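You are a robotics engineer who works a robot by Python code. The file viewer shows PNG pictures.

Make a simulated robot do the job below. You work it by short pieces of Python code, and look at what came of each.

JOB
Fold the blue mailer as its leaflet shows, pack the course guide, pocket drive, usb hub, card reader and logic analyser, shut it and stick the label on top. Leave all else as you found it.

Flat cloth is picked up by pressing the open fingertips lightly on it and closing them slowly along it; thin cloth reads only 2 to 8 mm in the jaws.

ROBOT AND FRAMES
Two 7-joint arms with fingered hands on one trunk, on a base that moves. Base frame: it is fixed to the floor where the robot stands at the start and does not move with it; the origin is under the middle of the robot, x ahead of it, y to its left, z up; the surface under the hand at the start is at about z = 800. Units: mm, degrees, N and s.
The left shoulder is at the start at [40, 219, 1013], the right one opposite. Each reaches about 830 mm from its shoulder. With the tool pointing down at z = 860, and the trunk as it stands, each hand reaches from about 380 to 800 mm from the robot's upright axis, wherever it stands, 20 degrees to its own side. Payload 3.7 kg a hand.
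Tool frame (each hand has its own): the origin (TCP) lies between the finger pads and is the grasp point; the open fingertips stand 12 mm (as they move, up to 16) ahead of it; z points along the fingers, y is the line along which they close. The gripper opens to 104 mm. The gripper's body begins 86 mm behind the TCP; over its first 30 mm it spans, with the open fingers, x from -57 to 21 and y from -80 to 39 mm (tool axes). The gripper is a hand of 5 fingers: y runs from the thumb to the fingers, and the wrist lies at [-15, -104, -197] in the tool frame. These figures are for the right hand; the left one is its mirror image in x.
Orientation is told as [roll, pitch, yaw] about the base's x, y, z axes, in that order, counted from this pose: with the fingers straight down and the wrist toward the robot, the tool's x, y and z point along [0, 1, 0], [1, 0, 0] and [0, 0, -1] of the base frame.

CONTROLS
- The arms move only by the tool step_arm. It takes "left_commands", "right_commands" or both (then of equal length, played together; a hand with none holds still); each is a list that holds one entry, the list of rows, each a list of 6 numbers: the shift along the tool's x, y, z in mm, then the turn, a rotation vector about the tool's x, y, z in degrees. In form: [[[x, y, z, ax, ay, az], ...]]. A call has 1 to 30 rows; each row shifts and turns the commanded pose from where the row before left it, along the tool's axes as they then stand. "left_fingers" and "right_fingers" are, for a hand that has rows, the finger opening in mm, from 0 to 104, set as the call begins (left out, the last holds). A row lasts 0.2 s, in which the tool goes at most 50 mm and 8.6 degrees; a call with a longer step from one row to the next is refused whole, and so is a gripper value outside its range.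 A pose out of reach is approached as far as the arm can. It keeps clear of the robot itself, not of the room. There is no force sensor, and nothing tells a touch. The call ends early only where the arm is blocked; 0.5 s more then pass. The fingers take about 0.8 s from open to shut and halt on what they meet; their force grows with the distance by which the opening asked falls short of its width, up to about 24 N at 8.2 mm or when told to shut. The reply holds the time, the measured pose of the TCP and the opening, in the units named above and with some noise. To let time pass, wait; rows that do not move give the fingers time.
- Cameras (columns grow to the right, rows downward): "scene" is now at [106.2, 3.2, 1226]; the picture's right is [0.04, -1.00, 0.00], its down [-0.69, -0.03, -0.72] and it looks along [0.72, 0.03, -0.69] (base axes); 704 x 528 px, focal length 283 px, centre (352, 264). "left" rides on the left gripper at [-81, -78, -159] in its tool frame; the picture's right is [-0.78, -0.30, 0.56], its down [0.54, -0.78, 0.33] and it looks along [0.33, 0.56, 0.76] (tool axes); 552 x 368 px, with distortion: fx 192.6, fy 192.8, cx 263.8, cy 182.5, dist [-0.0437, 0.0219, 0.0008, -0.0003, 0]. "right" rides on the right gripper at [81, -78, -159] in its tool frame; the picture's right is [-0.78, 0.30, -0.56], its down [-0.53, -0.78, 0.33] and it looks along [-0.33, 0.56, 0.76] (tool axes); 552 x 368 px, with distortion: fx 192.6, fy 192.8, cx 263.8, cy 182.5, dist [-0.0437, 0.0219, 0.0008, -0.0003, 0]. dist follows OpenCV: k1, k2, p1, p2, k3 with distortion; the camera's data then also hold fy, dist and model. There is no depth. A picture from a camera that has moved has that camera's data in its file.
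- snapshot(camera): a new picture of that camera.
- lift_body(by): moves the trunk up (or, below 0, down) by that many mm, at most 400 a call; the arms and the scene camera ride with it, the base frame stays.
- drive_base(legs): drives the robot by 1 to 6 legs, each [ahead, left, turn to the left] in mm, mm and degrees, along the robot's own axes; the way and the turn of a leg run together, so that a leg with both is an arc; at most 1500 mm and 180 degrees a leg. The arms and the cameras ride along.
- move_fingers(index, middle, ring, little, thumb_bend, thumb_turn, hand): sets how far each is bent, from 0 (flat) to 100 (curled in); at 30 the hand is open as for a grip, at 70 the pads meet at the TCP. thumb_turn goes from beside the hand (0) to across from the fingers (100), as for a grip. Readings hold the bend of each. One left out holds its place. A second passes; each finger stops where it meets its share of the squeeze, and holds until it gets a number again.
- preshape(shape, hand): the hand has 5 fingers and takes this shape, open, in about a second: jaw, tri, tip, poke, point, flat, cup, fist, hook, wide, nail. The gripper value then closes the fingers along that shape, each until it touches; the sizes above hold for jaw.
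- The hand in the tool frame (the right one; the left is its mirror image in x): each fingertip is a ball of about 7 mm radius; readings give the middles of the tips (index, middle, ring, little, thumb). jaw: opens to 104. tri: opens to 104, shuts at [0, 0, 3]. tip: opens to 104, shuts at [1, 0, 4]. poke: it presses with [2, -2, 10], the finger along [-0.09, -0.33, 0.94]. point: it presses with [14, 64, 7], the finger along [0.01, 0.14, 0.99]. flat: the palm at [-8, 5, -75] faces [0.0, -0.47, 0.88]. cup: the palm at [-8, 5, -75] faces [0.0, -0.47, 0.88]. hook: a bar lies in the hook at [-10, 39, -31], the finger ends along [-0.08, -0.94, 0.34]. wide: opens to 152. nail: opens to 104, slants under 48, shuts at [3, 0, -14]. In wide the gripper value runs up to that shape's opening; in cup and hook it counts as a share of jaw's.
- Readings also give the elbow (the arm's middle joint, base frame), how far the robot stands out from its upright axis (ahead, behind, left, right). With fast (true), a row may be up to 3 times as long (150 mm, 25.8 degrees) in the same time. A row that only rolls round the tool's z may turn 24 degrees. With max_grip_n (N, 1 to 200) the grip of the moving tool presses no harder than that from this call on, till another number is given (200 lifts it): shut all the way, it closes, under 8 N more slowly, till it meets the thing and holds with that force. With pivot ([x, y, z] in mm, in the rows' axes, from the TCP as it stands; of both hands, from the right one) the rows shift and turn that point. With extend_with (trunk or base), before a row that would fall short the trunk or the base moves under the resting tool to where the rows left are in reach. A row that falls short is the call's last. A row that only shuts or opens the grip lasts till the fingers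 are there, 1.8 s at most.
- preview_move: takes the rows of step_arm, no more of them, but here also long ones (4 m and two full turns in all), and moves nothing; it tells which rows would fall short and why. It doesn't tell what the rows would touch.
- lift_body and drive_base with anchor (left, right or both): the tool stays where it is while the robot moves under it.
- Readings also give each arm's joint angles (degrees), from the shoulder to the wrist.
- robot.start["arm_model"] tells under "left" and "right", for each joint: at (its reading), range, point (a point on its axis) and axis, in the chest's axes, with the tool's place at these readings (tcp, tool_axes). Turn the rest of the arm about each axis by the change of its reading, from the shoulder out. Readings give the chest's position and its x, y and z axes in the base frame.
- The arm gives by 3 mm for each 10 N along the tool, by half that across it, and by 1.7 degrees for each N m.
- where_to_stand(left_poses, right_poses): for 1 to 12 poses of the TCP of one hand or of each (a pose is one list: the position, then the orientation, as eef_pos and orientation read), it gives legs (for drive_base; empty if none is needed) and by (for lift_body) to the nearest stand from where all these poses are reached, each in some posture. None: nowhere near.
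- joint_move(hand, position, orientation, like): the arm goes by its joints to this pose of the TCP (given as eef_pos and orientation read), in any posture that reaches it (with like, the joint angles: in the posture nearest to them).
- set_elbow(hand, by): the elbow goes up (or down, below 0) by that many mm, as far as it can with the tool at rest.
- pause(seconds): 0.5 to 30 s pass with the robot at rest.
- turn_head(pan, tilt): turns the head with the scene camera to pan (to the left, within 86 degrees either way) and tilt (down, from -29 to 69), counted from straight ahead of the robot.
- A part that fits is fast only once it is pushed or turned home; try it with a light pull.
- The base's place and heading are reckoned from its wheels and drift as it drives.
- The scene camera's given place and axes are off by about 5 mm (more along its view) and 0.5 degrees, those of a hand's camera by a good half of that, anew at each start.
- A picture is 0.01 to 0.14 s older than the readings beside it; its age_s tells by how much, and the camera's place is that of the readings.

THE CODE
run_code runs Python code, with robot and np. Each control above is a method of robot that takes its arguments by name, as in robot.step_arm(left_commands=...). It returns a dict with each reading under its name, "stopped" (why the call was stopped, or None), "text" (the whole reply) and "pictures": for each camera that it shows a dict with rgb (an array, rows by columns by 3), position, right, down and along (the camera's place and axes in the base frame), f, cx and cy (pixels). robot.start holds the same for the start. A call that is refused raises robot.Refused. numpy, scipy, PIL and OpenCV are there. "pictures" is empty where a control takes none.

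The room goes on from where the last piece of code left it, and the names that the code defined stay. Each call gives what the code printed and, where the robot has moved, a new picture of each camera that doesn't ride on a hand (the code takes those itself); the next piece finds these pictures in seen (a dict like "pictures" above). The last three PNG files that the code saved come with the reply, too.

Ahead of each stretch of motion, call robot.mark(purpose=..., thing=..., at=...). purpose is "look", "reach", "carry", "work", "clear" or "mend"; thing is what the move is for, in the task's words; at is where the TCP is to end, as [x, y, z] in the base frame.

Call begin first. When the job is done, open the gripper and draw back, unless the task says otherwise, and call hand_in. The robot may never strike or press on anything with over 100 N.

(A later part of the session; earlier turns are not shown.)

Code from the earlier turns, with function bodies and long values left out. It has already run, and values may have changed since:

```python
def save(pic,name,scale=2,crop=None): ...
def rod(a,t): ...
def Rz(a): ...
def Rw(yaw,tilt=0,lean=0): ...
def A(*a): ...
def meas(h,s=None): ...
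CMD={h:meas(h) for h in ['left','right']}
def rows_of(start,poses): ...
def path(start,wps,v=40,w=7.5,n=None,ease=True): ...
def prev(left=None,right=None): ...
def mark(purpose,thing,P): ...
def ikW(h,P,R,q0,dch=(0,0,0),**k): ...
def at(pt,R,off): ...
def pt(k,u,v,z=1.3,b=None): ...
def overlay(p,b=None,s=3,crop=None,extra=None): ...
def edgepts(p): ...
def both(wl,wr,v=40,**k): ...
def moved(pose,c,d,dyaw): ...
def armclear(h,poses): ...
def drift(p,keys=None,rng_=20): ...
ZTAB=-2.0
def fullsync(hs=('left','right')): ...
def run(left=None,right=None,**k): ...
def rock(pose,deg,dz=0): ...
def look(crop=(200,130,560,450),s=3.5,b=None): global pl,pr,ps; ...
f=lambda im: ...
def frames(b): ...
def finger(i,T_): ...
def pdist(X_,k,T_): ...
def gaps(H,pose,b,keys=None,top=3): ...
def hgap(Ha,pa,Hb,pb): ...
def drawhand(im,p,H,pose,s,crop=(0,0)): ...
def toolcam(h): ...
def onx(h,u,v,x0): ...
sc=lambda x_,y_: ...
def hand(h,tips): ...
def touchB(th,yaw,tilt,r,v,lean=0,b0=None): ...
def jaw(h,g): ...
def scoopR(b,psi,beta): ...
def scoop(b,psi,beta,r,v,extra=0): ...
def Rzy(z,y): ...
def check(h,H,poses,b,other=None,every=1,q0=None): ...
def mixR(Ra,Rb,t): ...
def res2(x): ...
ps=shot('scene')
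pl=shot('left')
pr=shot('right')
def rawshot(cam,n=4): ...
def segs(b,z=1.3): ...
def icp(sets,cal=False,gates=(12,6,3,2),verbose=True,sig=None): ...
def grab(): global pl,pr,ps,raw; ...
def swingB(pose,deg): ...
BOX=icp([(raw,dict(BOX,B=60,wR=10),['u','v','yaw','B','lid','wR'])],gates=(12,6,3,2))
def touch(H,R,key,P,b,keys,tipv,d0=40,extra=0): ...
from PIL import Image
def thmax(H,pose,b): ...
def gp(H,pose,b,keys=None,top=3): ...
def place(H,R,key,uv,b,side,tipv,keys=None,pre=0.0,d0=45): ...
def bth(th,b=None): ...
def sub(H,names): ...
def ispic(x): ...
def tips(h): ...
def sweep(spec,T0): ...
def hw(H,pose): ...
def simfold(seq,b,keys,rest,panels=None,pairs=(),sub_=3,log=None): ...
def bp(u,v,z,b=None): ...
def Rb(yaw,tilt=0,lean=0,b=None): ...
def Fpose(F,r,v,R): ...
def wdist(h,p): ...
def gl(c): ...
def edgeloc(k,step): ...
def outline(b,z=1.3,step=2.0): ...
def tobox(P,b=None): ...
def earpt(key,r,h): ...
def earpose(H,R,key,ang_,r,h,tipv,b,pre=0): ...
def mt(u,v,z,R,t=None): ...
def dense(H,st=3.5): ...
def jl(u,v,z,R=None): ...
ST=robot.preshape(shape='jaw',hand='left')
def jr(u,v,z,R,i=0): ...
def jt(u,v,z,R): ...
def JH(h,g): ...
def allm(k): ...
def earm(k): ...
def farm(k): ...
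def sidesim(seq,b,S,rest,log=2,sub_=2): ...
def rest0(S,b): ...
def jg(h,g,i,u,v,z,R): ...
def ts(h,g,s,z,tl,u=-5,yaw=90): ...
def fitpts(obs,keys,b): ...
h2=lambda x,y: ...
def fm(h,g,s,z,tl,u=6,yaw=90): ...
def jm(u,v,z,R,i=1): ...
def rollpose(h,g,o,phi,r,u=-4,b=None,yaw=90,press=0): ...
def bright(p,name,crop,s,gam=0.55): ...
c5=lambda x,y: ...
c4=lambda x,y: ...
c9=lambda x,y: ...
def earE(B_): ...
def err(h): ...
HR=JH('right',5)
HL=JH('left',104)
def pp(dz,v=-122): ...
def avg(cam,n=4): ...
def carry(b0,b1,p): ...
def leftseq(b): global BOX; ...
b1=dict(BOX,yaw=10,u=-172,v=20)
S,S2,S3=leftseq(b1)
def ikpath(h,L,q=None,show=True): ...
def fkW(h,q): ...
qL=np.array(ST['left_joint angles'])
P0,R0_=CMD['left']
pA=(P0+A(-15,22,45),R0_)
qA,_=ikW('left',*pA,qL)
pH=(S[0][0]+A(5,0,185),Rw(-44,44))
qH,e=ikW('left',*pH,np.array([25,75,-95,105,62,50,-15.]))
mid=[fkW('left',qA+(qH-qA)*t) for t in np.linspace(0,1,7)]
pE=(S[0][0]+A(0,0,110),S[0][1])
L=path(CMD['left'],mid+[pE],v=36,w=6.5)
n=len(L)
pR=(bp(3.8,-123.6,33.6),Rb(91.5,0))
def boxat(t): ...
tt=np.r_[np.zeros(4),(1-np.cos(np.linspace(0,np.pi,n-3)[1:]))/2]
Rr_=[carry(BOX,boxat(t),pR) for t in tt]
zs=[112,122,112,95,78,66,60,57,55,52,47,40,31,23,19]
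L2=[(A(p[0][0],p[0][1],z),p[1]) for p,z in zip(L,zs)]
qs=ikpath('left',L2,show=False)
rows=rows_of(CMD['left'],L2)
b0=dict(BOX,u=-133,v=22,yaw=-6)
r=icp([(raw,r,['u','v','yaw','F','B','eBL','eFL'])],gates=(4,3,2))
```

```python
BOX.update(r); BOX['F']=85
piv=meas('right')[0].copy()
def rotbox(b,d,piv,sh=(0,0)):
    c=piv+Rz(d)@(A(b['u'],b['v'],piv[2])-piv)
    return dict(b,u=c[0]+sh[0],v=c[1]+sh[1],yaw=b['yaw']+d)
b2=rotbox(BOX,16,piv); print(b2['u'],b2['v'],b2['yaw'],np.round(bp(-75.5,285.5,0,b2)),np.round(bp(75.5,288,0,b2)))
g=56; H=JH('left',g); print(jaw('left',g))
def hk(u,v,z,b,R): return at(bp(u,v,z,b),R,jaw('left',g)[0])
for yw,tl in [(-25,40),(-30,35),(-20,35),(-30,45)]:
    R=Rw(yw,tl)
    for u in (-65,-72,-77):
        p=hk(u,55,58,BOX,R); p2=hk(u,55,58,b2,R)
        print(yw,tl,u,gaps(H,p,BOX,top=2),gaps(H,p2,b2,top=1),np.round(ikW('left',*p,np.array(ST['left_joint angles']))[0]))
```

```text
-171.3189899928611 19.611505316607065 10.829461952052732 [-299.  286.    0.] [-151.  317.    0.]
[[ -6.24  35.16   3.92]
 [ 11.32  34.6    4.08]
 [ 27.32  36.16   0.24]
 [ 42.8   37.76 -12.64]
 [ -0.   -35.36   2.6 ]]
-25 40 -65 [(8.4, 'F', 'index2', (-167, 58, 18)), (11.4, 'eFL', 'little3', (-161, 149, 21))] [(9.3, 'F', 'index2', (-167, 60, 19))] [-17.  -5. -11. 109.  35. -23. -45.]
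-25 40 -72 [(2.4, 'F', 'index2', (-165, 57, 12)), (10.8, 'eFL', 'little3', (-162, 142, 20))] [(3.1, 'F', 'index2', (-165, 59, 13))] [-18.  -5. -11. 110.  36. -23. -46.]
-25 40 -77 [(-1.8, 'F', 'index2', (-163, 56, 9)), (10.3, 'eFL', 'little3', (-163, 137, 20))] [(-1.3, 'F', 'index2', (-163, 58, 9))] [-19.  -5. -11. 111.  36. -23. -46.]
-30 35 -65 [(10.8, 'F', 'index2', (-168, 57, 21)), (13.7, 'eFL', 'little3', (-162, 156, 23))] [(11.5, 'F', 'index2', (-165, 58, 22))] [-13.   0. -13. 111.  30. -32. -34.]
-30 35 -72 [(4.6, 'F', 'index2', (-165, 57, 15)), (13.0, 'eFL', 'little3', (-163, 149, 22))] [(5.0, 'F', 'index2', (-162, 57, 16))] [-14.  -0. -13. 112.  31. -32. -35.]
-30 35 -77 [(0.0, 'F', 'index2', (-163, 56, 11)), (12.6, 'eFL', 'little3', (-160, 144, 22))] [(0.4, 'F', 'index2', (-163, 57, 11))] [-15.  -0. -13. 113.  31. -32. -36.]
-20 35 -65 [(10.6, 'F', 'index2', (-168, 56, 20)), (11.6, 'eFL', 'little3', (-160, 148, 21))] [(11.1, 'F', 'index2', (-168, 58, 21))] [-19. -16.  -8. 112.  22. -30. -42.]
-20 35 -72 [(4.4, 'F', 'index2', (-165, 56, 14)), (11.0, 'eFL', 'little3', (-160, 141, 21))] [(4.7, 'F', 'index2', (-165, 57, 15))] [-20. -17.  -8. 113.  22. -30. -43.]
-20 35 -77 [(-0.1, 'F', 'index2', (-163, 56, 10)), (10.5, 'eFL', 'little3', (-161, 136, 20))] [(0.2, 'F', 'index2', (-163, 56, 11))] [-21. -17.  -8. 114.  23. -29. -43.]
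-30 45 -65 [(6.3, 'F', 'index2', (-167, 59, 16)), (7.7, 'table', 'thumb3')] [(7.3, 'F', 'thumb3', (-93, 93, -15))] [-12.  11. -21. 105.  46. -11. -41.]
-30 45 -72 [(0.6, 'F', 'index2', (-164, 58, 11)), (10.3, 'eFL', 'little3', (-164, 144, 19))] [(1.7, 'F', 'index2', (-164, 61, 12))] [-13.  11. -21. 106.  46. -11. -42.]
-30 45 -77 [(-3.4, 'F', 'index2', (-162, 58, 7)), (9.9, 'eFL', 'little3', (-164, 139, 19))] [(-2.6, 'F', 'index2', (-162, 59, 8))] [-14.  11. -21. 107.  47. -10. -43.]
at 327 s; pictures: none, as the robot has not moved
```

```python
def leftseq(b):
    global BOX
    old=BOX; BOX=b
    try:
        S=[jg('left',104,1,-120,285,-45,Rb(-48,48)),jg('left',104,1,-60,263,-50,Rb(-48,48)),jg('left',104,1,-56,250,18,Rb(-48,48)),jg('left',104,1,-50,226,68,Rb(-56,50)),jg('left',104,1,-36,190,108,Rb(-72,54)),jg('left',104,1,-22,156,128,Rb(-84,56))]
        S2=[ts('left',66,*x,u=-28) for x in [(60,69,57),(30,70,56),(17,66,53),(16,58,45),(19,50,37)]]
        S3=[ts('left',50,13,47,0,u=-28)]
    finally: BOX=old
    return S,S2,S3
S,S2,S3=leftseq(b2)
g=44; H=JH('left',g)
def hk(u,v,z,b,R): return at(bp(u,v,z,b),R,jaw('left',g)[0])
for yw,tl,vv in [(-42,45,60),(-45,50,60)]:
    R=Rw(yw,tl)
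    for u in (-60,-70,-75):
        p=hk(u,vv,60,BOX,R); p2=hk(u,vv,60,b2,R)
        print(yw,tl,u,gaps(H,p,BOX,top=2),gaps(H,p2,b2,top=2))
R=Rw(-42,45)
seq=[hk(-130,130,112,BOX,R),hk(-62,60,98,BOX,R),hk(-62,60,60,BOX,R),hk(-74,60,60,b2,R),hk(-66,60,100,b2,R),hk(-120,150,100,b2,R)]+S+S2+S3
L=path(CMD['left'],seq,v=45)
_=ikpath('left',L)
```

```text
-42 45 -60 [(-2.7, 'F', 'thumb3', (-103, 90, -5)), (12.1, 'eFL', 'little3', (-161, 169, 21))] [(-9.0, 'F', 'thumb3', (-104, 102, 1)), (2.4, 'eFL', 'thumb2', (-110, 109, 6))]
-42 45 -70 [(6.0, 'F', 'index2', (-164, 63, 16)), (11.3, 'eFL', 'little3', (-162, 159, 20))] [(-2.2, 'F', 'thumb3', (-103, 97, -6)), (11.2, 'eFL', 'thumb3', (-108, 104, 12))]
-42 45 -75 [(1.5, 'F', 'index2', (-164, 63, 12)), (10.8, 'eFL', 'little3', (-163, 154, 20))] [(2.3, 'F', 'index2', (-162, 62, 13)), (15.2, 'base', 'thumb3', (-96, 97, 21))]
-45 50 -60 [(-6.9, 'F', 'thumb3', (-99, 90, -1)), (7.9, 'base', 'thumb3', (-86, 90, 18))] [(-9.8, 'F', 'thumb3', (-101, 105, 1)), (-0.9, 'eFL', 'thumb2', (-104, 113, 7))]
-45 50 -70 [(3.1, 'F', 'thumb3', (-100, 90, -11)), (10.1, 'table', 'thumb3')] [(-6.0, 'F', 'thumb3', (-99, 95, -2)), (8.0, 'eFL', 'thumb2', (-105, 103, 6))]
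-45 50 -75 [(0.2, 'F', 'index2', (-164, 64, 10)), (10.3, 'eFL', 'little3', (-164, 154, 19))] [(-1.0, 'F', 'thumb3', (-99, 95, -7)), (10.1, 'base', 'thumb3', (-92, 95, 18))]
   [-373.  287.   32.] [-28.  68. -38. 110.  47.  41. -12.] 0.0 dq 4
   [-349.  266.   56.] [-26.  68. -36. 115.  50.  33. -14.] 0.0 dq 8
   [-326.  243.   74.] [-22.  65. -34. 119.  53.  24. -16.] 0.0 dq 9
   [-302.  220.   87.] [-17.  61. -32. 120.  55.  15. -18.] 0.0 dq 9
   [-279.  196.   93.] [-12.  54. -31. 120.  56.   5. -20.] 0.1 dq 9
   [-255.  168.   94.] [ -7.  46. -31. 118.  56.  -3. -22.] 0.0 dq 8
   [-226.  132.   90.] [ -2.  35. -31. 113.  53. -10. -24.] 0.1 dq 11
   [-208.  109.   82.] [  1.  30. -32. 109.  51. -12. -25.] 0.0 dq 5
   [-207.  108.   49.] [  5.  33. -40. 103.  55.  -3. -28.] 0.2 dq 9
   [-227.  100.   42.] [  0.  31. -39. 104.  53.  -3. -29.] 0.0 dq 4
   [-268.   85.   42.] [ -8.  27. -35. 110.  49.  -5. -32.] 0.1 dq 9
   [-262.   86.   77.] [-10.  24. -28. 116.  46. -15. -31.] 0.1 dq 9
   [-270.   96.   82.] [-12.  26. -27. 118.  47. -15. -31.] 0.0 dq 2
   [-300.  127.   82.] [-18.  34. -26. 122.  51.  -8. -31.] 0.1 dq 9
   [-328.  160.   82.] [-23.  45. -27. 125.  55.   1. -30.] 0.1 dq 11
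   [-341.  186.   74.] [-24.  54. -30. 124.  56.  12. -28.] 0.0 dq 10
   [-354.  214.   48.] [-23.  60. -38. 118.  52.  24. -23.] 0.2 dq 12
   [-365.  242.   10.] [-20.  61. -44. 109.  47.  34. -16.] 0.1 dq 10
   [-374.  266.  -29.] [-18.  59. -49.  98.  41.  42. -10.] 0.1 dq 11
   [-380.  284.  -64.] [-15.  55. -52.  87.  37.  49.  -5.] 0.0 dq 10
   [-383.  293.  -84.] [-14.  52. -53.  81.  35.  53.  -3.] 0.0 dq 7
   [-361.  291.  -89.] [-11.  51. -54.  78.  35.  51.  -1.] 0.0 dq 3
   [-321.  284.  -91.] [ -5.  48. -55.  75.  33.  48.   2.] 0.0 dq 6
   [-317.  278.  -66.] [ -6.  51. -53.  83.  36.  44.   0.] 0.0 dq 7
   [-314.  271.  -23.] [-10.  56. -48.  94.  40.  38.  -4.] 0.1 dq 12
   [-305.  259.   13.] [ -6.  61. -50.  99.  38.  36.   1.] 0.0 dq 5
   [-294.  248.   35.] [  2.  63. -55. 100.  32.  37.   9.] 0.0 dq 8
   [-284.  239.   49.] [ 10.  63. -60.  98.  25.  39.  18.] 0.0 dq 9
   [-273.  230.   60.] [ 17.  62. -64.  94.  18.  43.  27.] 0.0 dq 9
   [-261.  219.   69.] [ 25.  60. -68.  90.  11.  46.  35.] 0.0 dq 8
   [-247.  205.   78.] [ 32.  56. -72.  85.   6.  51.  42.] 0.0 dq 7
   [-233.  185.  100.] [ 39.  53. -74.  82.   2.  54.  49.] 0.0 dq 7
   [-225.  152.  105.] [ 41.  49. -76.  83.  -0.  51.  51.] 0.0 dq 4
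   [-221.  130.   96.] [ 45.  48. -79.  85.  -4.  44.  55.] 0.0 dq 7
   [-220.  127.   88.] [ 49.  49. -83.  87.  -8.  38.  60.] 0.0 dq 6
   [-220.  126.   79.] [ 54.  49. -88.  89. -12.  33.  65.] 0.0 dq 5
   [-220.  126.   72.] [ 60.  48. -95.  92. -16.  28.  72.] 0.0 dq 7
   [-220.  125.   66.] [  67.   47. -103.   93.  -21.   23.   80.] 0.1 dq 8
   [-220.  124.   60.] [  75.   44. -112.   95.  -24.   19.   88.] 0.0 dq 9
   [-219.  122.   56.] [  83.   40. -122.   95.  -27.   15.   95.] 0.0 dq 10
   [-219.  121.   52.] [  91.   34. -131.   96.  -27.   12.  102.] 0.1 dq 9
   [-219.  119.   50.] [  97.   26. -139.   96.  -26.   10.  109.] 0.1 dq 8
   [-219.  119.   50.] [ 100.   23. -142.   95.  -25.   10.  111.] 0.0 dq 4
at 327 s; pictures: none, as the robot has not moved
```

```python
g=70; H=JH('left',g)
def hk(u,v,z,b,R): return at(bp(u,v,z,b),R,jaw('left',g)[0])
Ra=Rw(-42,37); Rb2=Rw(-33,37)
bm=rotbox(BOX,8,piv)
for u in (-62,-70,-74,-77):
    print(u,gaps(H,hk(u,58,60,BOX,Ra),BOX,top=2),gaps(H,hk(u,58,60,b2,Rb2),b2,top=2))
A1=path(CMD['left'],[hk(-150,150,105,BOX,Rw(-41,42)),hk(-85,72,100,BOX,Ra),hk(-62,58,82,BOX,Ra),hk(-64,58,61,BOX,Ra)],v=42)
A2=path(A1[-1],[hk(-74,58,60,BOX,Ra),hk(-74,58,60,bm,mixR(Ra,Rb2,.5)),hk(-75,58,60,b2,Rb2)],v=14)
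for p in A1: print(np.round(p[0]),gaps(H,p,BOX,top=1),gaps(HL,p,BOX,top=1))
print(len(A1),len(A2))
qs=ikpath('left',A1+A2,show=False); print(np.round(qs[-1]))
prev(left=A1+A2)
```

```text
-62 [(10.3, 'table', 'thumb3'), (11.2, 'F', 'index2', (-168, 64, 21))] [(11.9, 'F', 'index2', (-168, 65, 21)), (14.9, 'eFL', 'little2', (-170, 168, 20))]
-70 [(4.4, 'F', 'index2', (-166, 63, 14)), (12.5, 'eFL', 'little3', (-165, 157, 20))] [(4.9, 'F', 'index2', (-166, 64, 14)), (14.4, 'eFL', 'little2', (-171, 160, 19))]
-74 [(0.9, 'F', 'index2', (-164, 62, 11)), (12.1, 'eFL', 'little3', (-165, 154, 20))] [(1.3, 'F', 'index2', (-164, 62, 12)), (14.2, 'eFL', 'little2', (-172, 156, 18))]
-77 [(-1.6, 'F', 'index2', (-162, 61, 9)), (11.9, 'eFL', 'little3', (-166, 151, 20))] [(-1.2, 'F', 'index2', (-162, 61, 10)), (14.0, 'eFL', 'little2', (-172, 153, 18))]
[-370.  286.   33.] [(115.6, 'table', 'ring3')] [(115.7, 'table', 'ring3')]
[-342.  262.   58.] [(110.1, 'table', 'ring3')] [(114.5, 'table', 'ring3')]
[-316.  235.   75.] [(92.6, 'F', 'index3', (-191, 172, -81))] [(84.9, 'F', 'middle3', (-201, 179, -60))]
[-290.  206.   80.] [(56.8, 'F', 'middle3', (-191, 159, -42))] [(52.3, 'F', 'middle3', (-202, 151, -31))]
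[-267.  170.   79.] [(24.2, 'F', 'middle3', (-187, 125, -15))] [(30.2, 'F', 'middle3', (-197, 116, -4))]
[-243.  136.   78.] [(16.2, 'F', 'index3', (-184, 77, 1))] [(28.0, 'F', 'index3', (-194, 70, 13))]
[-216.  114.   59.] [(18.8, 'F', 'thumb3', (-117, 104, -27))] [(26.0, 'table', 'thumb3')]
[-218.  114.   39.] [(10.0, 'F', 'index2', (-167, 63, 20))] [(16.6, 'F', 'index2', (-177, 63, 21))]
8 7
[-21.   8. -20. 117.  28. -23. -29.]
every row is in reach
left fingertips at the last pose, as now bent (base frame): [[102.0, 66.0, 870.0], [112.0, 80.0, 871.0], [118.0, 96.0, 875.0], [111.0, 116.0, 887.0], [21.0, 113.0, 801.0]]
at 327 s; pictures: scene
```

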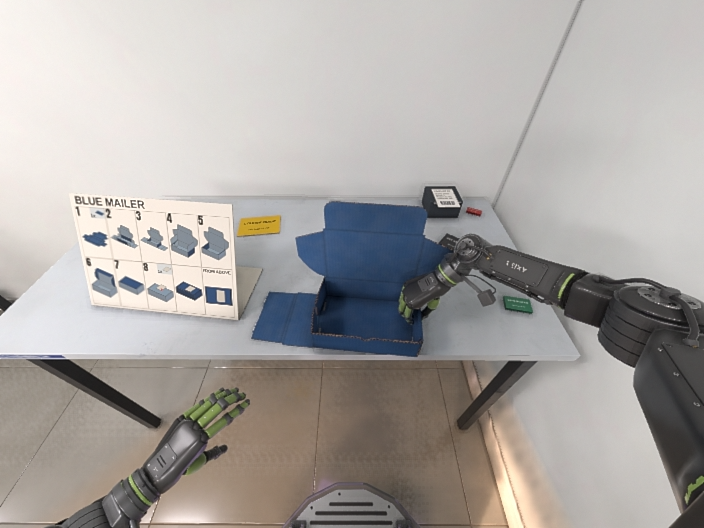

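```python
Ra=Rw(-44,38); Rb2=Rw(-37,39)
print(gaps(H,hk(-77,58,64,b2,Rb2),b2,top=3))
A1=path(CMD['left'],[hk(-150,150,107,BOX,Rw(-42,42)),hk(-85,72,102,BOX,Ra),hk(-62,58,85,BOX,Ra),hk(-65,58,65,BOX,Ra)],v=42)
A2=path(A1[-1],[hk(-76,58,64,BOX,Ra),hk(-77,58,64,bm,mixR(Ra,Rb2,.5)),hk(-78,58,64,b2,Rb2)],v=14)
print(min(gaps(H,p,BOX,top=1)[0] for p in A1))
mark('reach','blue mailer front wall',A1[-1][0])
run(left=A1,lf=g,show=False)
mark('work','blue mailer',A2[-1][0])
run(left=A2)
grab()
r=icp([(raw,b2,['u','v','yaw'])],gates=(12,6,3))
r=icp([(raw,r,['u','v','yaw','F','B','eBL','eFL'])],gates=(4,3,2))
Image.fromarray(overlay(ps,r,4,(220,190,480,410))).save('a.png')
```

```text
[(0.2, 'F', 'index3', (-159, 60, 11)), (16.9, 'eFL', 'little2', (-175, 156, 19)), (28.1, 'base', 'thumb3', (-117, 111, 14))]
(11.0, 'F', 'index2', (-168, 62, 20))
left P [-282.4   90.1   42.7] err [0.8 1.9 2.2] rot err [ 0.1 -0.   0.1] gap 72.8 jaw elbow [-696.  365.  130.] q [-17.8, 16.4, -24.1, 116.6, 31.9, -19.3, -25.8]
    tips(tool) [[-6.1, 43.4, 4.0], [10.5, 42.5, 3.6], [28.2, 42.9, 0.2], [42.9, 43.8, -13.3], [0.9, -43.6, 3.2]]
    index [-257.1   63.4   66.9] middle [-247.9   77.3   66.7] thumb [-307.3  110.    12.8]
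right P [-147.6 -101.5   32.9] err [-0.8 -0.4 -0.7] rot err [-0.4  0.   0.2] gap 6.5 jaw elbow [-361. -314.  336.] q [70.3, 33.2, -93.0, 60.3, -58.5, 63.9, 91.1]
    tips(tool) [[6.6, 7.2, 2.5], [-10.3, 6.8, 3.7], [-26.7, 6.4, -0.8], [-42.5, 8.5, -12.2], [-1.4, -10.8, 1.9]]
    index [-155.5  -95.8   30.4] middle [-138.9  -92.7   29.1] thumb [-144.  -111.8   31.1]
t 331.2 stopped None chest [-659.7   63.   428.7]
u -172.6(0.2) v 16.6(0.3) yaw 10.7(0.1)
  n,px [(485, 0.99), (681, 0.82), (431, 0.83)]
u -170.4(0.3) v 17.4(0.2) yaw 10.4(0.1) F 82.6(0.5) B 90.1(0.1) eBL 78.2(1.4) eFL 86.3(2.1)
  n,px [(383, 0.54), (685, 0.39), (403, 0.83)]
at 331 s; pictures: scene, a.png
```

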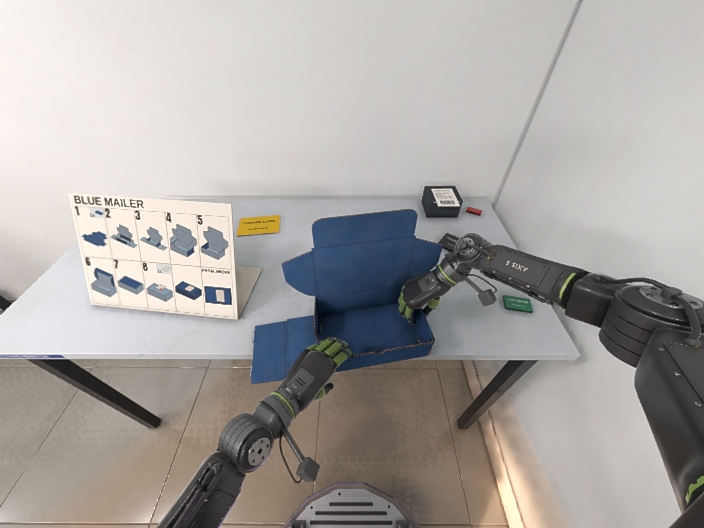

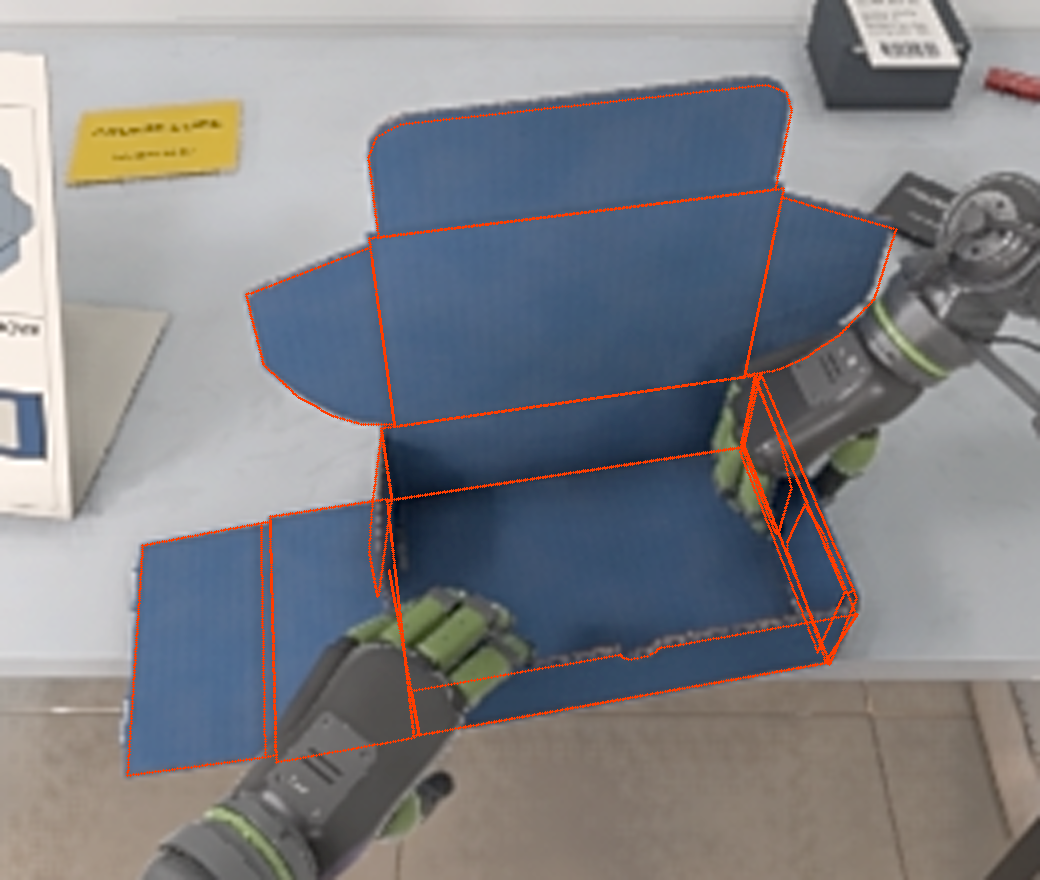

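```python
BOX.update(r); BOX['F']=85
S,S2,S3=leftseq(BOX)
seq=[hk(-68,58,85,BOX,Rb2),hk(-85,75,103,BOX,Rw(-40,40)),hk(-135,160,95,BOX,Rw(-42,45)),(S[0][0]+A(8,-25,75),Rw(-39,48)),(S[0][0]+A(5,0,8),S[0][1]),(S[1][0]+A(-25,5,0),S[1][1])]
L=path(CMD['left'],seq,v=42)
qs=ikpath('left',L+path(L[-1],S[1:]+S2+S3,v=45))
for p in L: print(np.round(p[0]),gaps(H,p,BOX,top=1),gaps(HL,p,BOX,top=1))
print([gaps(HL,p,BOX,top=2) for p in S[:2]])
```

```text
[-273.   88.   58.] [-16.  15. -23. 118.  31. -23. -25.] 0.0 dq 4
   [-293.  106.   79.] [-18.  23. -23. 124.  37. -22. -24.] 0.0 dq 8
   [-321.  133.   76.] [-23.  33. -23. 126.  43. -12. -26.] 0.1 dq 11
   [-346.  164.   71.] [-27.  46. -27. 125.  49.   3. -26.] 0.2 dq 15
   [-358.  194.   61.] [-27.  55. -31. 122.  49.  16. -23.] 0.1 dq 13
   [-365.  225.   39.] [-26.  60. -37. 116.  47.  27. -17.] 0.1 dq 11
   [-370.  254.    9.] [-23.  61. -41. 107.  42.  36. -11.] 0.1 dq 9
   [-373.  274.  -22.] [-21.  59. -45.  98.  38.  43.  -7.] 0.0 dq 9
   [-375.  290.  -62.] [-17.  54. -48.  87.  34.  49.  -2.] 0.0 dq 11
   [-366.  292.  -86.] [-13.  51. -50.  80.  32.  50.   1.] 0.0 dq 7
   [-342.  287.  -91.] [ -9.  49. -51.  77.  31.  49.   3.] 0.0 dq 4
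   [-320.  283.  -91.] [ -6.  48. -52.  75.  30.  47.   5.] 0.0 dq 3
   [-314.  277.  -65.] [ -8.  50. -49.  83.  32.  43.   3.] 0.0 dq 8
   [-310.  269.  -18.] [-11.  56. -45.  95.  36.  36.  -0.] 0.1 dq 12
   [-299.  255.   20.] [ -5.  61. -48. 100.  33.  35.   6.] 0.1 dq 6
   [-288.  243.   41.] [  4.  62. -54.  99.  26.  37.  15.] 0.0 dq 9
   [-276.  233.   55.] [ 13.  62. -60.  96.  19.  40.  25.] 0.0 dq 10
   [-263.  221.   66.] [ 21.  60. -65.  92.  12.  45.  34.] 0.0 dq 9
   [-248.  207.   75.] [ 29.  57. -69.  86.   5.  50.  42.] 0.1 dq 8
   [-233.  186.   97.] [ 37.  53. -72.  82.   1.  54.  50.] 0.0 dq 8
   [-223.  151.  105.] [ 41.  49. -74.  82.  -2.  52.  53.] 0.0 dq 4
   [-219.  128.   96.] [ 45.  47. -78.  85.  -6.  43.  57.] 0.0 dq 8
   [-219.  125.   86.] [ 49.  48. -83.  87. -11.  37.  63.] 0.0 dq 6
   [-219.  124.   76.] [ 55.  48. -89.  90. -16.  32.  69.] 0.0 dq 7
   [-218.  123.   69.] [ 63.  47. -97.  92. -21.  27.  77.] 0.1 dq 8
   [-218.  122.   63.] [  71.   45. -107.   93.  -26.   22.   86.] 0.1 dq 10
   [-218.  121.   57.] [  80.   41. -117.   95.  -29.   17.   96.] 0.1 dq 11
   [-218.  119.   53.] [  89.   35. -128.   95.  -31.   14.  104.] 0.1 dq 10
   [-217.  118.   50.] [  96.   27. -137.   95.  -31.   12.  112.] 0.1 dq 9
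   [-217.  117.   50.] [  99.   23. -141.   95.  -30.   11.  115.] 0.0 dq 4
[-273.   88.   58.] [(12.5, 'F', 'index3', (-163, 58, 22))] [(24.9, 'F', 'index3', (-173, 49, 32))]
[-293.  106.   79.] [(18.6, 'F', 'index3', (-186, 78, 5))] [(31.3, 'F', 'index3', (-197, 69, 14))]
[-321.  133.   76.] [(18.1, 'F', 'middle3', (-185, 122, -5))] [(28.5, 'F', 'middle3', (-196, 111, 4))]
[-346.  164.   71.] [(40.5, 'F', 'middle3', (-182, 157, -25))] [(37.5, 'F', 'middle3', (-194, 147, -16))]
[-358.  194.   61.] [(66.0, 'F', 'index3', (-176, 178, -46))] [(58.7, 'F', 'index3', (-188, 169, -38))]
[-365.  225.   39.] [(70.8, 'iL', 'ring3', (-114, 234, 72))] [(78.9, 'oL', 'middle3', (-118, 213, 81))]
[-370.  254.    9.] [(47.3, 'iL', 'ring3', (-114, 264, 43))] [(53.0, 'iL', 'ring3', (-106, 255, 55))]
[-373.  274.  -22.] [(30.5, 'iL', 'ring3', (-113, 285, 12))] [(28.9, 'iL', 'ring3', (-106, 277, 24))]
[-375.  290.  -62.] [(35.7, 'iL', 'ring2', (-115, 305, -11))] [(26.0, 'iL', 'ring3', (-105, 295, -13))]
[-366.  292.  -86.] [(40.4, 'iL', 'ring2', (-107, 307, -32))] [(30.3, 'iL', 'ring2', (-102, 302, -24))]
[-342.  287.  -91.] [(26.5, 'iL', 'middle2', (-105, 296, -19))] [(20.9, 'iL', 'ring2', (-85, 299, -25))]
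[[(42.5, 'iL', 'ring2', (-116, 306, -25)), (86.5, 'sL', 'index3', (-133, 274, -42))], [(4.1, 'iL', 'middle1', (-83, 288, -11)), (34.4, 'table', 'ring3')]]
at 331 s; pictures: none, as the robot has not moved
```

```python
Pr,Rr=CMD['right']
Rl=[(Pr+A(0,0,-min(7,1.5*(i+1))),Rr) for i in range(len(L))]
mark('reach','blue mailer left side flap',L[-1][0])
run(left=L,right=Rl,lf=104)
grab()
r=icp([(raw,BOX,['u','v','yaw'])],gates=(8,4,3))
r=icp([(raw,r,['u','v','yaw','F','B','eBL','eFL'])],gates=(4,3,2))
Image.fromarray(overlay(ps,r,4,(220,190,480,430))).save('a.png')
save(pl,'b.png',2)
```

```text
left P [-341.7  288.2  -89.9] err [0.7 0.8 1.3] rot err [-0.1 -0.1 -0.2] gap 104.2 jaw elbow [-649.  508.  209.] q [-10.8, 48.1, -47.9, 77.1, 27.7, 48.2, 4.8]
    tips(tool) [[-6.3, 58.8, 2.9], [11.2, 58.8, 4.2], [28.4, 58.6, 0.6], [42.1, 55.8, -18.5], [0.0, -59.8, 1.1]]
    index [-312.8  257.8  -48.1] middle [-301.3  271.1  -48.9] thumb [-372.6  312.1 -135.1]
right P [-145.1 -100.6   33. ] err [1.7 0.4 6.4] rot err [-0.4 -0.1  0.2] gap 6.5 jaw elbow [-361. -312.  335.] q [70.1, 33.0, -92.9, 59.6, -58.4, 64.1, 90.7]
    tips(tool) [[5.6, 7.3, 1.9], [-10.3, 6.8, 3.7], [-28.3, 7.4, -1.0], [-42.5, 8.5, -12.2], [-1.4, -10.8, 1.9]]
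    index [-152.1  -94.7   31. ] middle [-136.4  -91.9   29.3] thumb [-141.5 -110.9   31.2]
t 333.8 stopped None chest [-660.6   63.3  430. ]
u -170.7(0.3) v 17.5(0.3) yaw 10.4(0.1)
  n,px [(478, 1.03), (445, 0.65), (456, 0.7)]
u -171.8(0.3) v 16.6(0.3) yaw 11.0(0.1) F 83.6(0.4) B 89.2(0.1) eBL 78.4(1.4) eFL 74.9(5.2)
  n,px [(432, 1.04), (444, 0.41), (445, 0.25)]
at 334 s; pictures: scene, a.png, b.png
```

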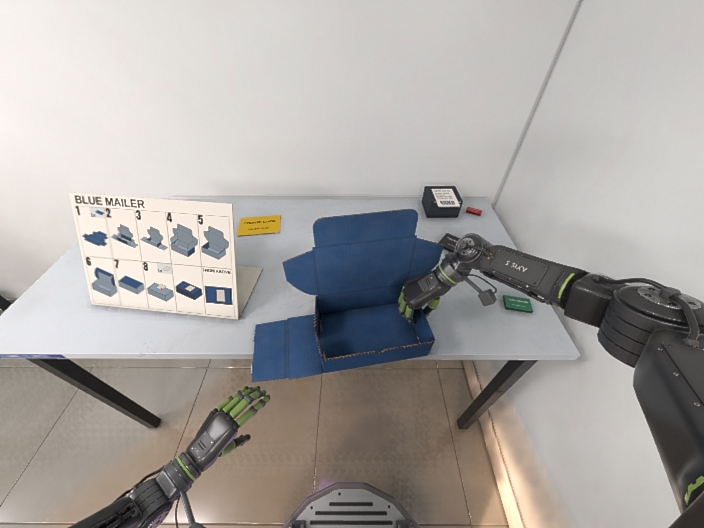

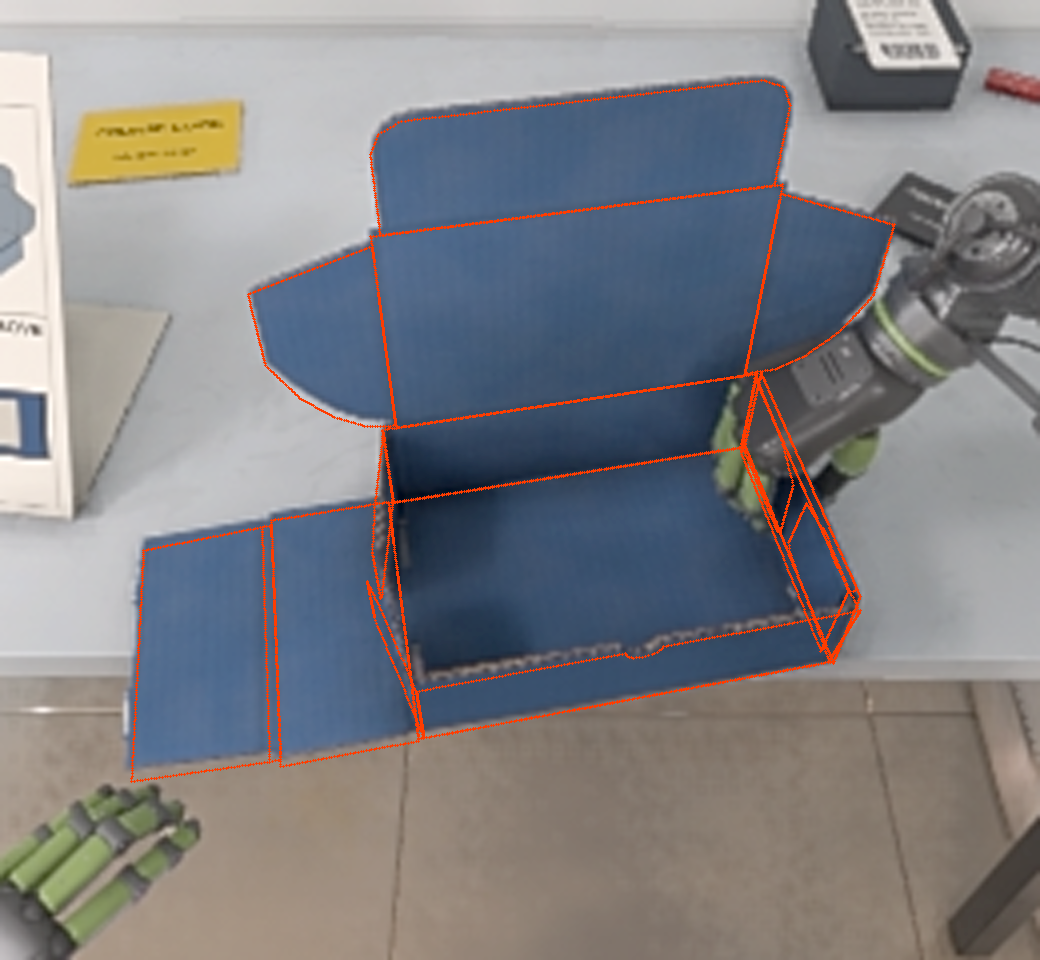

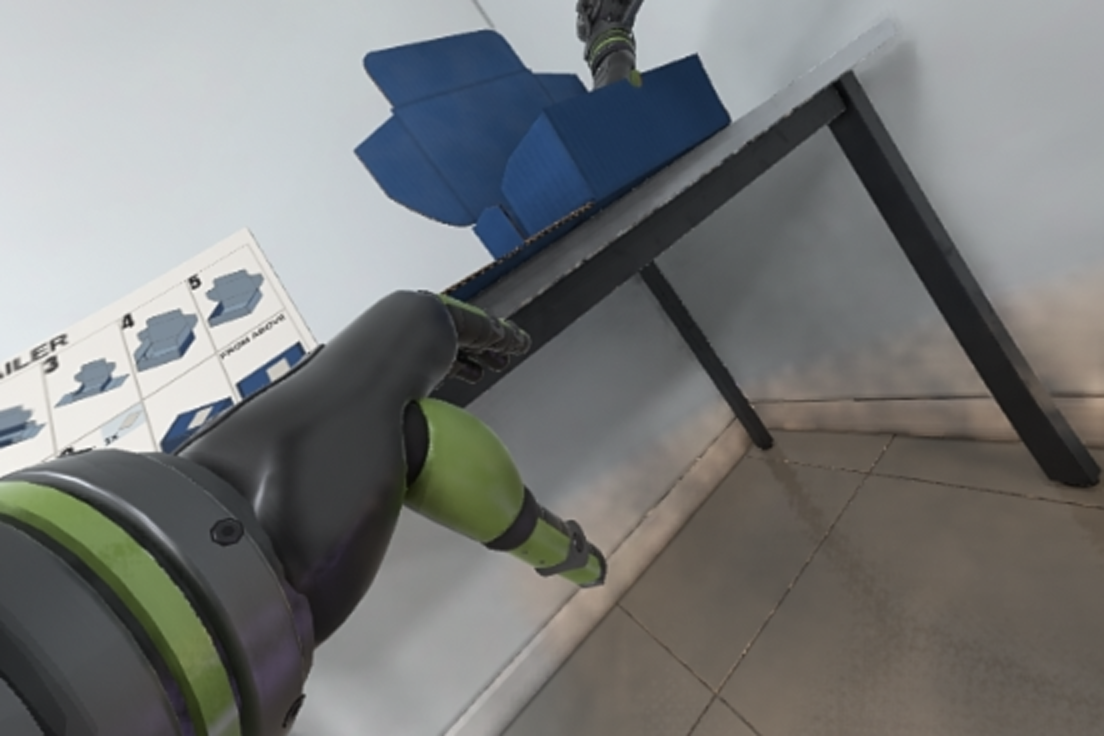

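```python
BOX.update(u=-171.2,v=17.2,yaw=10.6,F=84.5,B=89.5,eBL=78,eFL=80)
S,S2,S3=leftseq(BOX)
L=path(CMD['left'],S[1:],v=26,w=6)
print(len(L))
mark('work','blue mailer left side wall',L[-1][0])
run(left=L)
grab()
b3=dict(BOX,oL=75)
r=icp([(raw,b3,['oL'])],gates=(14,8,4))
r=icp([(raw,r,['u','v','yaw','oL','iL'])],gates=(6,4,2))
Image.fromarray(overlay(ps,r,4,(220,190,480,430))).save('a.png')
save(pl,'b.png',2); save(pr,'c.png',2)
```

```text
12
left P [-241.6  198.9   82.4] err [0.8 0.8 1.1] rot err [ 0.  -0.1 -0.4] gap 100.7 jaw elbow [-511.  531.  263.] q [31.5, 54.7, -68.5, 84.1, 1.0, 52.3, 47.1]
    tips(tool) [[-5.7, 55.6, 3.2], [11.2, 58.8, 4.2], [28.4, 58.6, 0.6], [42.1, 55.8, -18.5], [0.0, -59.8, 1.1]]
    index [-237.8  164.9  126.7] middle [-220.8  167.1  128.8] thumb [-250.6  230.2   32.2]
right P [-146.1 -102.3   30.6] err [ 0.7 -1.3  4. ] rot err [ 0.5  0.  -0.1] gap 7.6 jaw elbow [-364. -315.  331.] q [69.7, 33.3, -92.3, 59.4, -57.9, 64.0, 90.0]
    tips(tool) [[5.7, 6.6, 1.8], [-9.9, 7.8, 2.9], [-26.3, 3.8, -1.7], [-42.5, 8.5, -12.2], [0.4, -11.6, 3.2]]
    index [-153.   -97.    28.8] middle [-137.9  -92.7   27.8] thumb [-144.2 -113.8   27.3]
t 336.7 stopped None chest [-658.3   61.5  428.6]
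oL 64.9(0.7)
  n,px [(238, 2.05), (184, 1.38), (147, 1.45)]
u -167.1(0.3) v 16.6(0.7) yaw 9.9(0.1) oL 63.7(0.9) iL 1.0(2.2)
  n,px [(156, 0.84), (123, 0.64), (114, 0.82)]
at 337 s; pictures: scene, a.png, b.png, c.png
```

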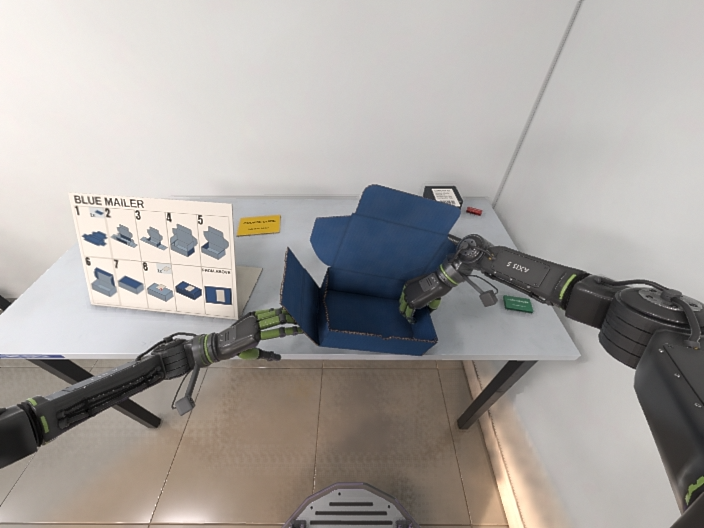

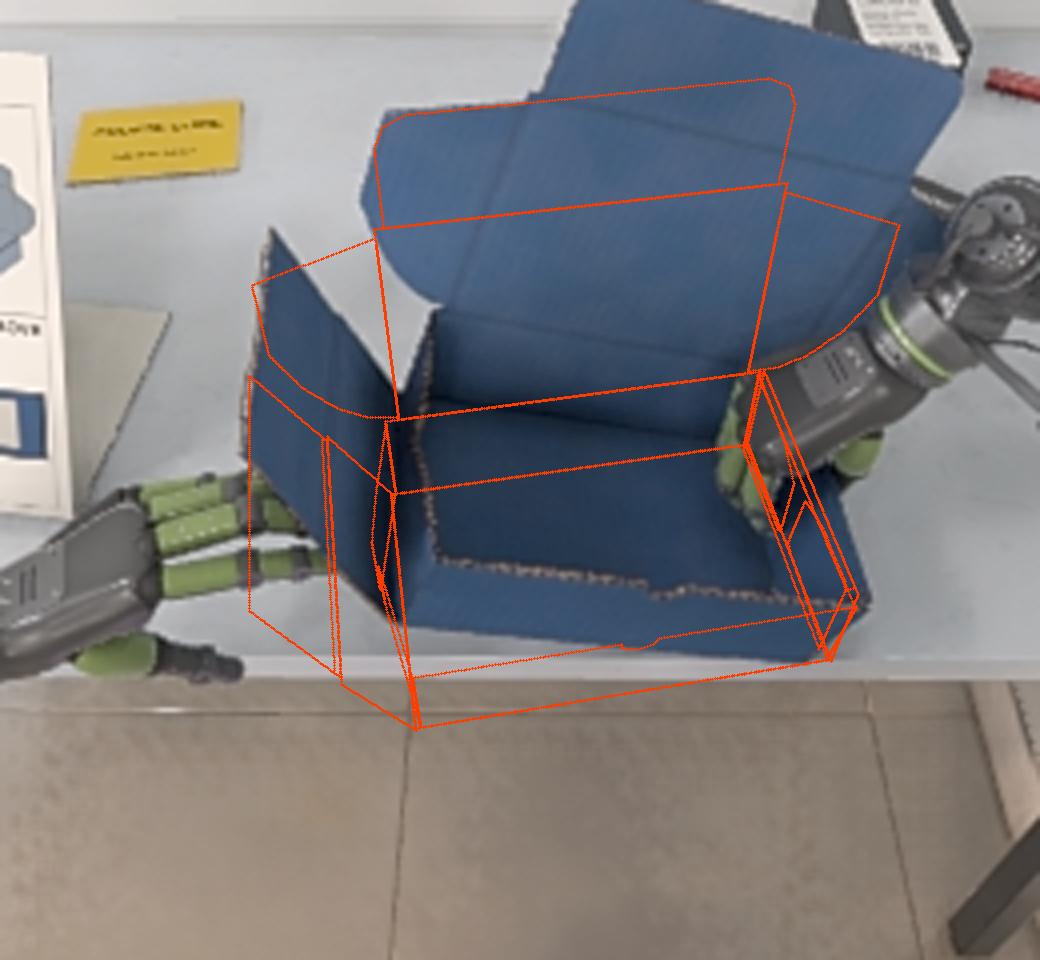

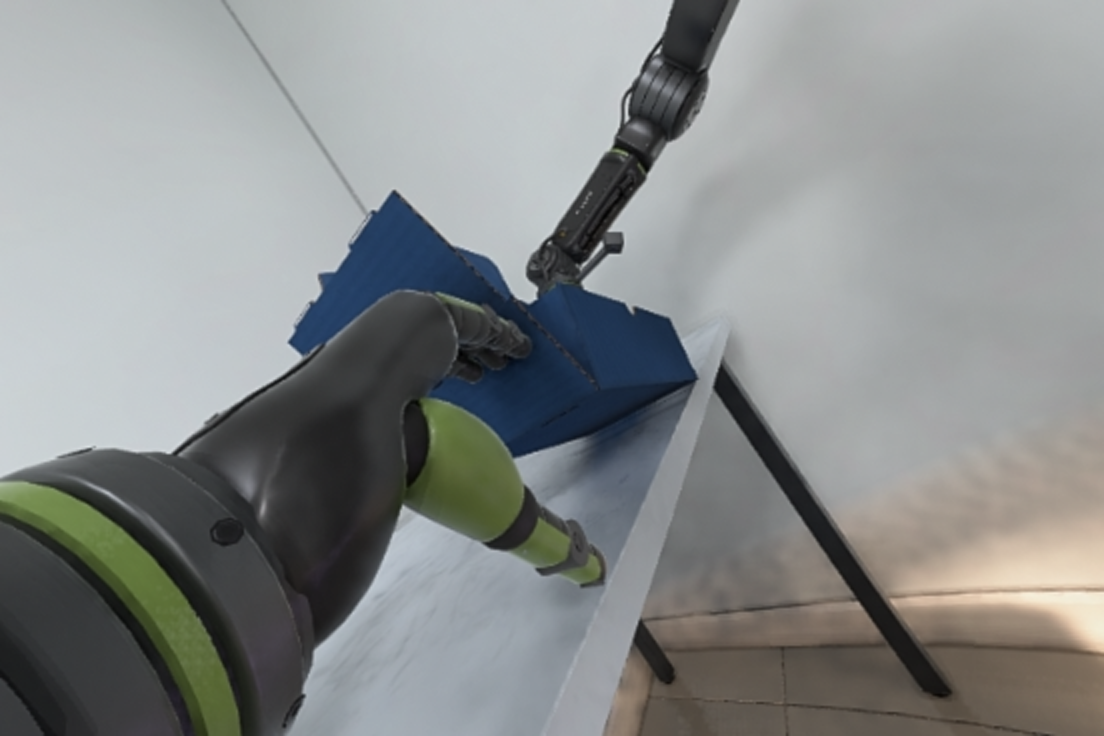

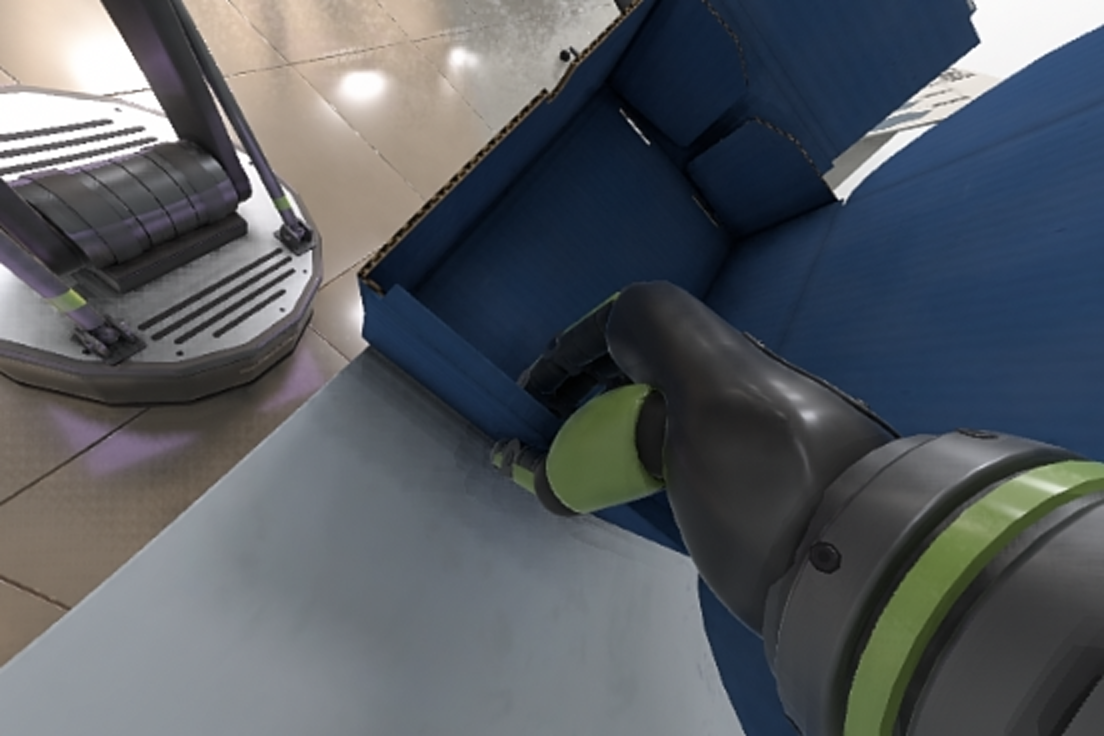

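```python
F0=frames(BOX); print(type(F0), F0['base'])
if 'frames0' not in globals(): frames0=frames
def frames(b):
    F=frames0(b); a=b.get('roll',0)
    if not a: return F
    R0b,t0=F['base']; ax=R0b@A(1,0,0); c=t0+R0b@A(0,-126.8,0); c[2]=ZTAB
    Q=rod(ax,np.radians(a))
    return {k:(Q@R,c+Q@(t-c)) for k,(R,t) in F.items()}
print(pt('base',0,100,0,dict(BOX,roll=17)),pt('base',0,100,0,BOX))
```

```text
<class 'dict'> (array([[ 0.98, -0.18,  0.  ],
       [ 0.18,  0.98,  0.  ],
       [ 0.  ,  0.  ,  1.  ]]), array([-171.2,   17.2,   -2. ]))
[-187.77  105.75   64.31] [-189.6   115.49   -2.  ]
at 337 s; pictures: none, as the robot has not moved
```

```python
b3=dict(BOX,u=-146,v=22,yaw=2,roll=16,oL=50)
obs=[(ps,'F',(-159,122.5),(220+440/4,190+560/4)),(ps,'F',(-159,-122.5),(220+865/4,190+607/4)),(ps,'base',(-82,125.5),(220+398/4,190+623/4)),
     (ps,'iL',(75.5,285.5),(220+273/4,190+229/4)),(ps,'iL',(-75.5,285.5),(220+243/4,190+457/4)),(ps,'B',(160,122.5),(220+437/4,190+308/4)),
     (pl,'iL',(-75.5,285.5),(394/2,191/2)),(pl,'base',(-82,125.5),(599/2,389/2)),(pl,'base',(-82,-125.5),(697/2,379/2)),(ps,'wL',(289,183),(220+388/4,190+113/4))]
r=fitpts(obs,['u','v','yaw','roll','oL'],b3)
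r=icp([(raw,r,['u','v','yaw','roll','oL','iL','F','B'])],gates=(5,3,2))
Image.fromarray(overlay(ps,r,4,(220,170,480,400))).save('a.png')
Image.fromarray(overlay(pl,r,3,(120,70,400,300))).save('b.png')
print(gaps(HL,meas('left'),r,top=4)); print(gaps(HR,meas('right'),r,top=5))
```

```text
{'u': np.float64(-156.1), 'v': np.float64(25.7), 'yaw': np.float64(4.3), 'roll': np.float64(18.3), 'oL': np.float64(50.6)} [-0.2 -0.1  1.1  0.2 -0.4 -0.2 -0.8 -0.6 -0.6 -1.2 -0.6 -0.3  1.   0.6  0.1 -0.7  0.4 -0.4 -0.6 -0. ]
u -157.1(0.3) v 30.8(0.3) yaw 4.5(0.1) roll 18.4(0.1) oL 51.2(0.7) iL 0.7(1.5) F 83.8(0.3) B 89.3(0.1)
  n,px [(456, 0.93), (396, 0.35), (518, 0.27)]
[(-1.7, 'oL', 'index3', (-70, 182, -6)), (4.3, 'sL', 'middle2', (-56, 202, -13)), (6.2, 'iL', 'middle2', (-56, 202, -13)), (31.2, 'eFL', 'middle3', (-117, 163, -38))]
[(-4.8, 'iR', 'index3', (-7, -263, -2)), (-1.8, 'eFR', 'index3', (-99, -200, 8)), (-0.9, 'oR', 'thumb3', (2, -158, -7)), (0.1, 'eBR', 'middle3', (106, -195, 10)), (1.4, 'sR', 'thumb2', (0, -191, -3))]
at 337 s; pictures: a.png, b.png
```

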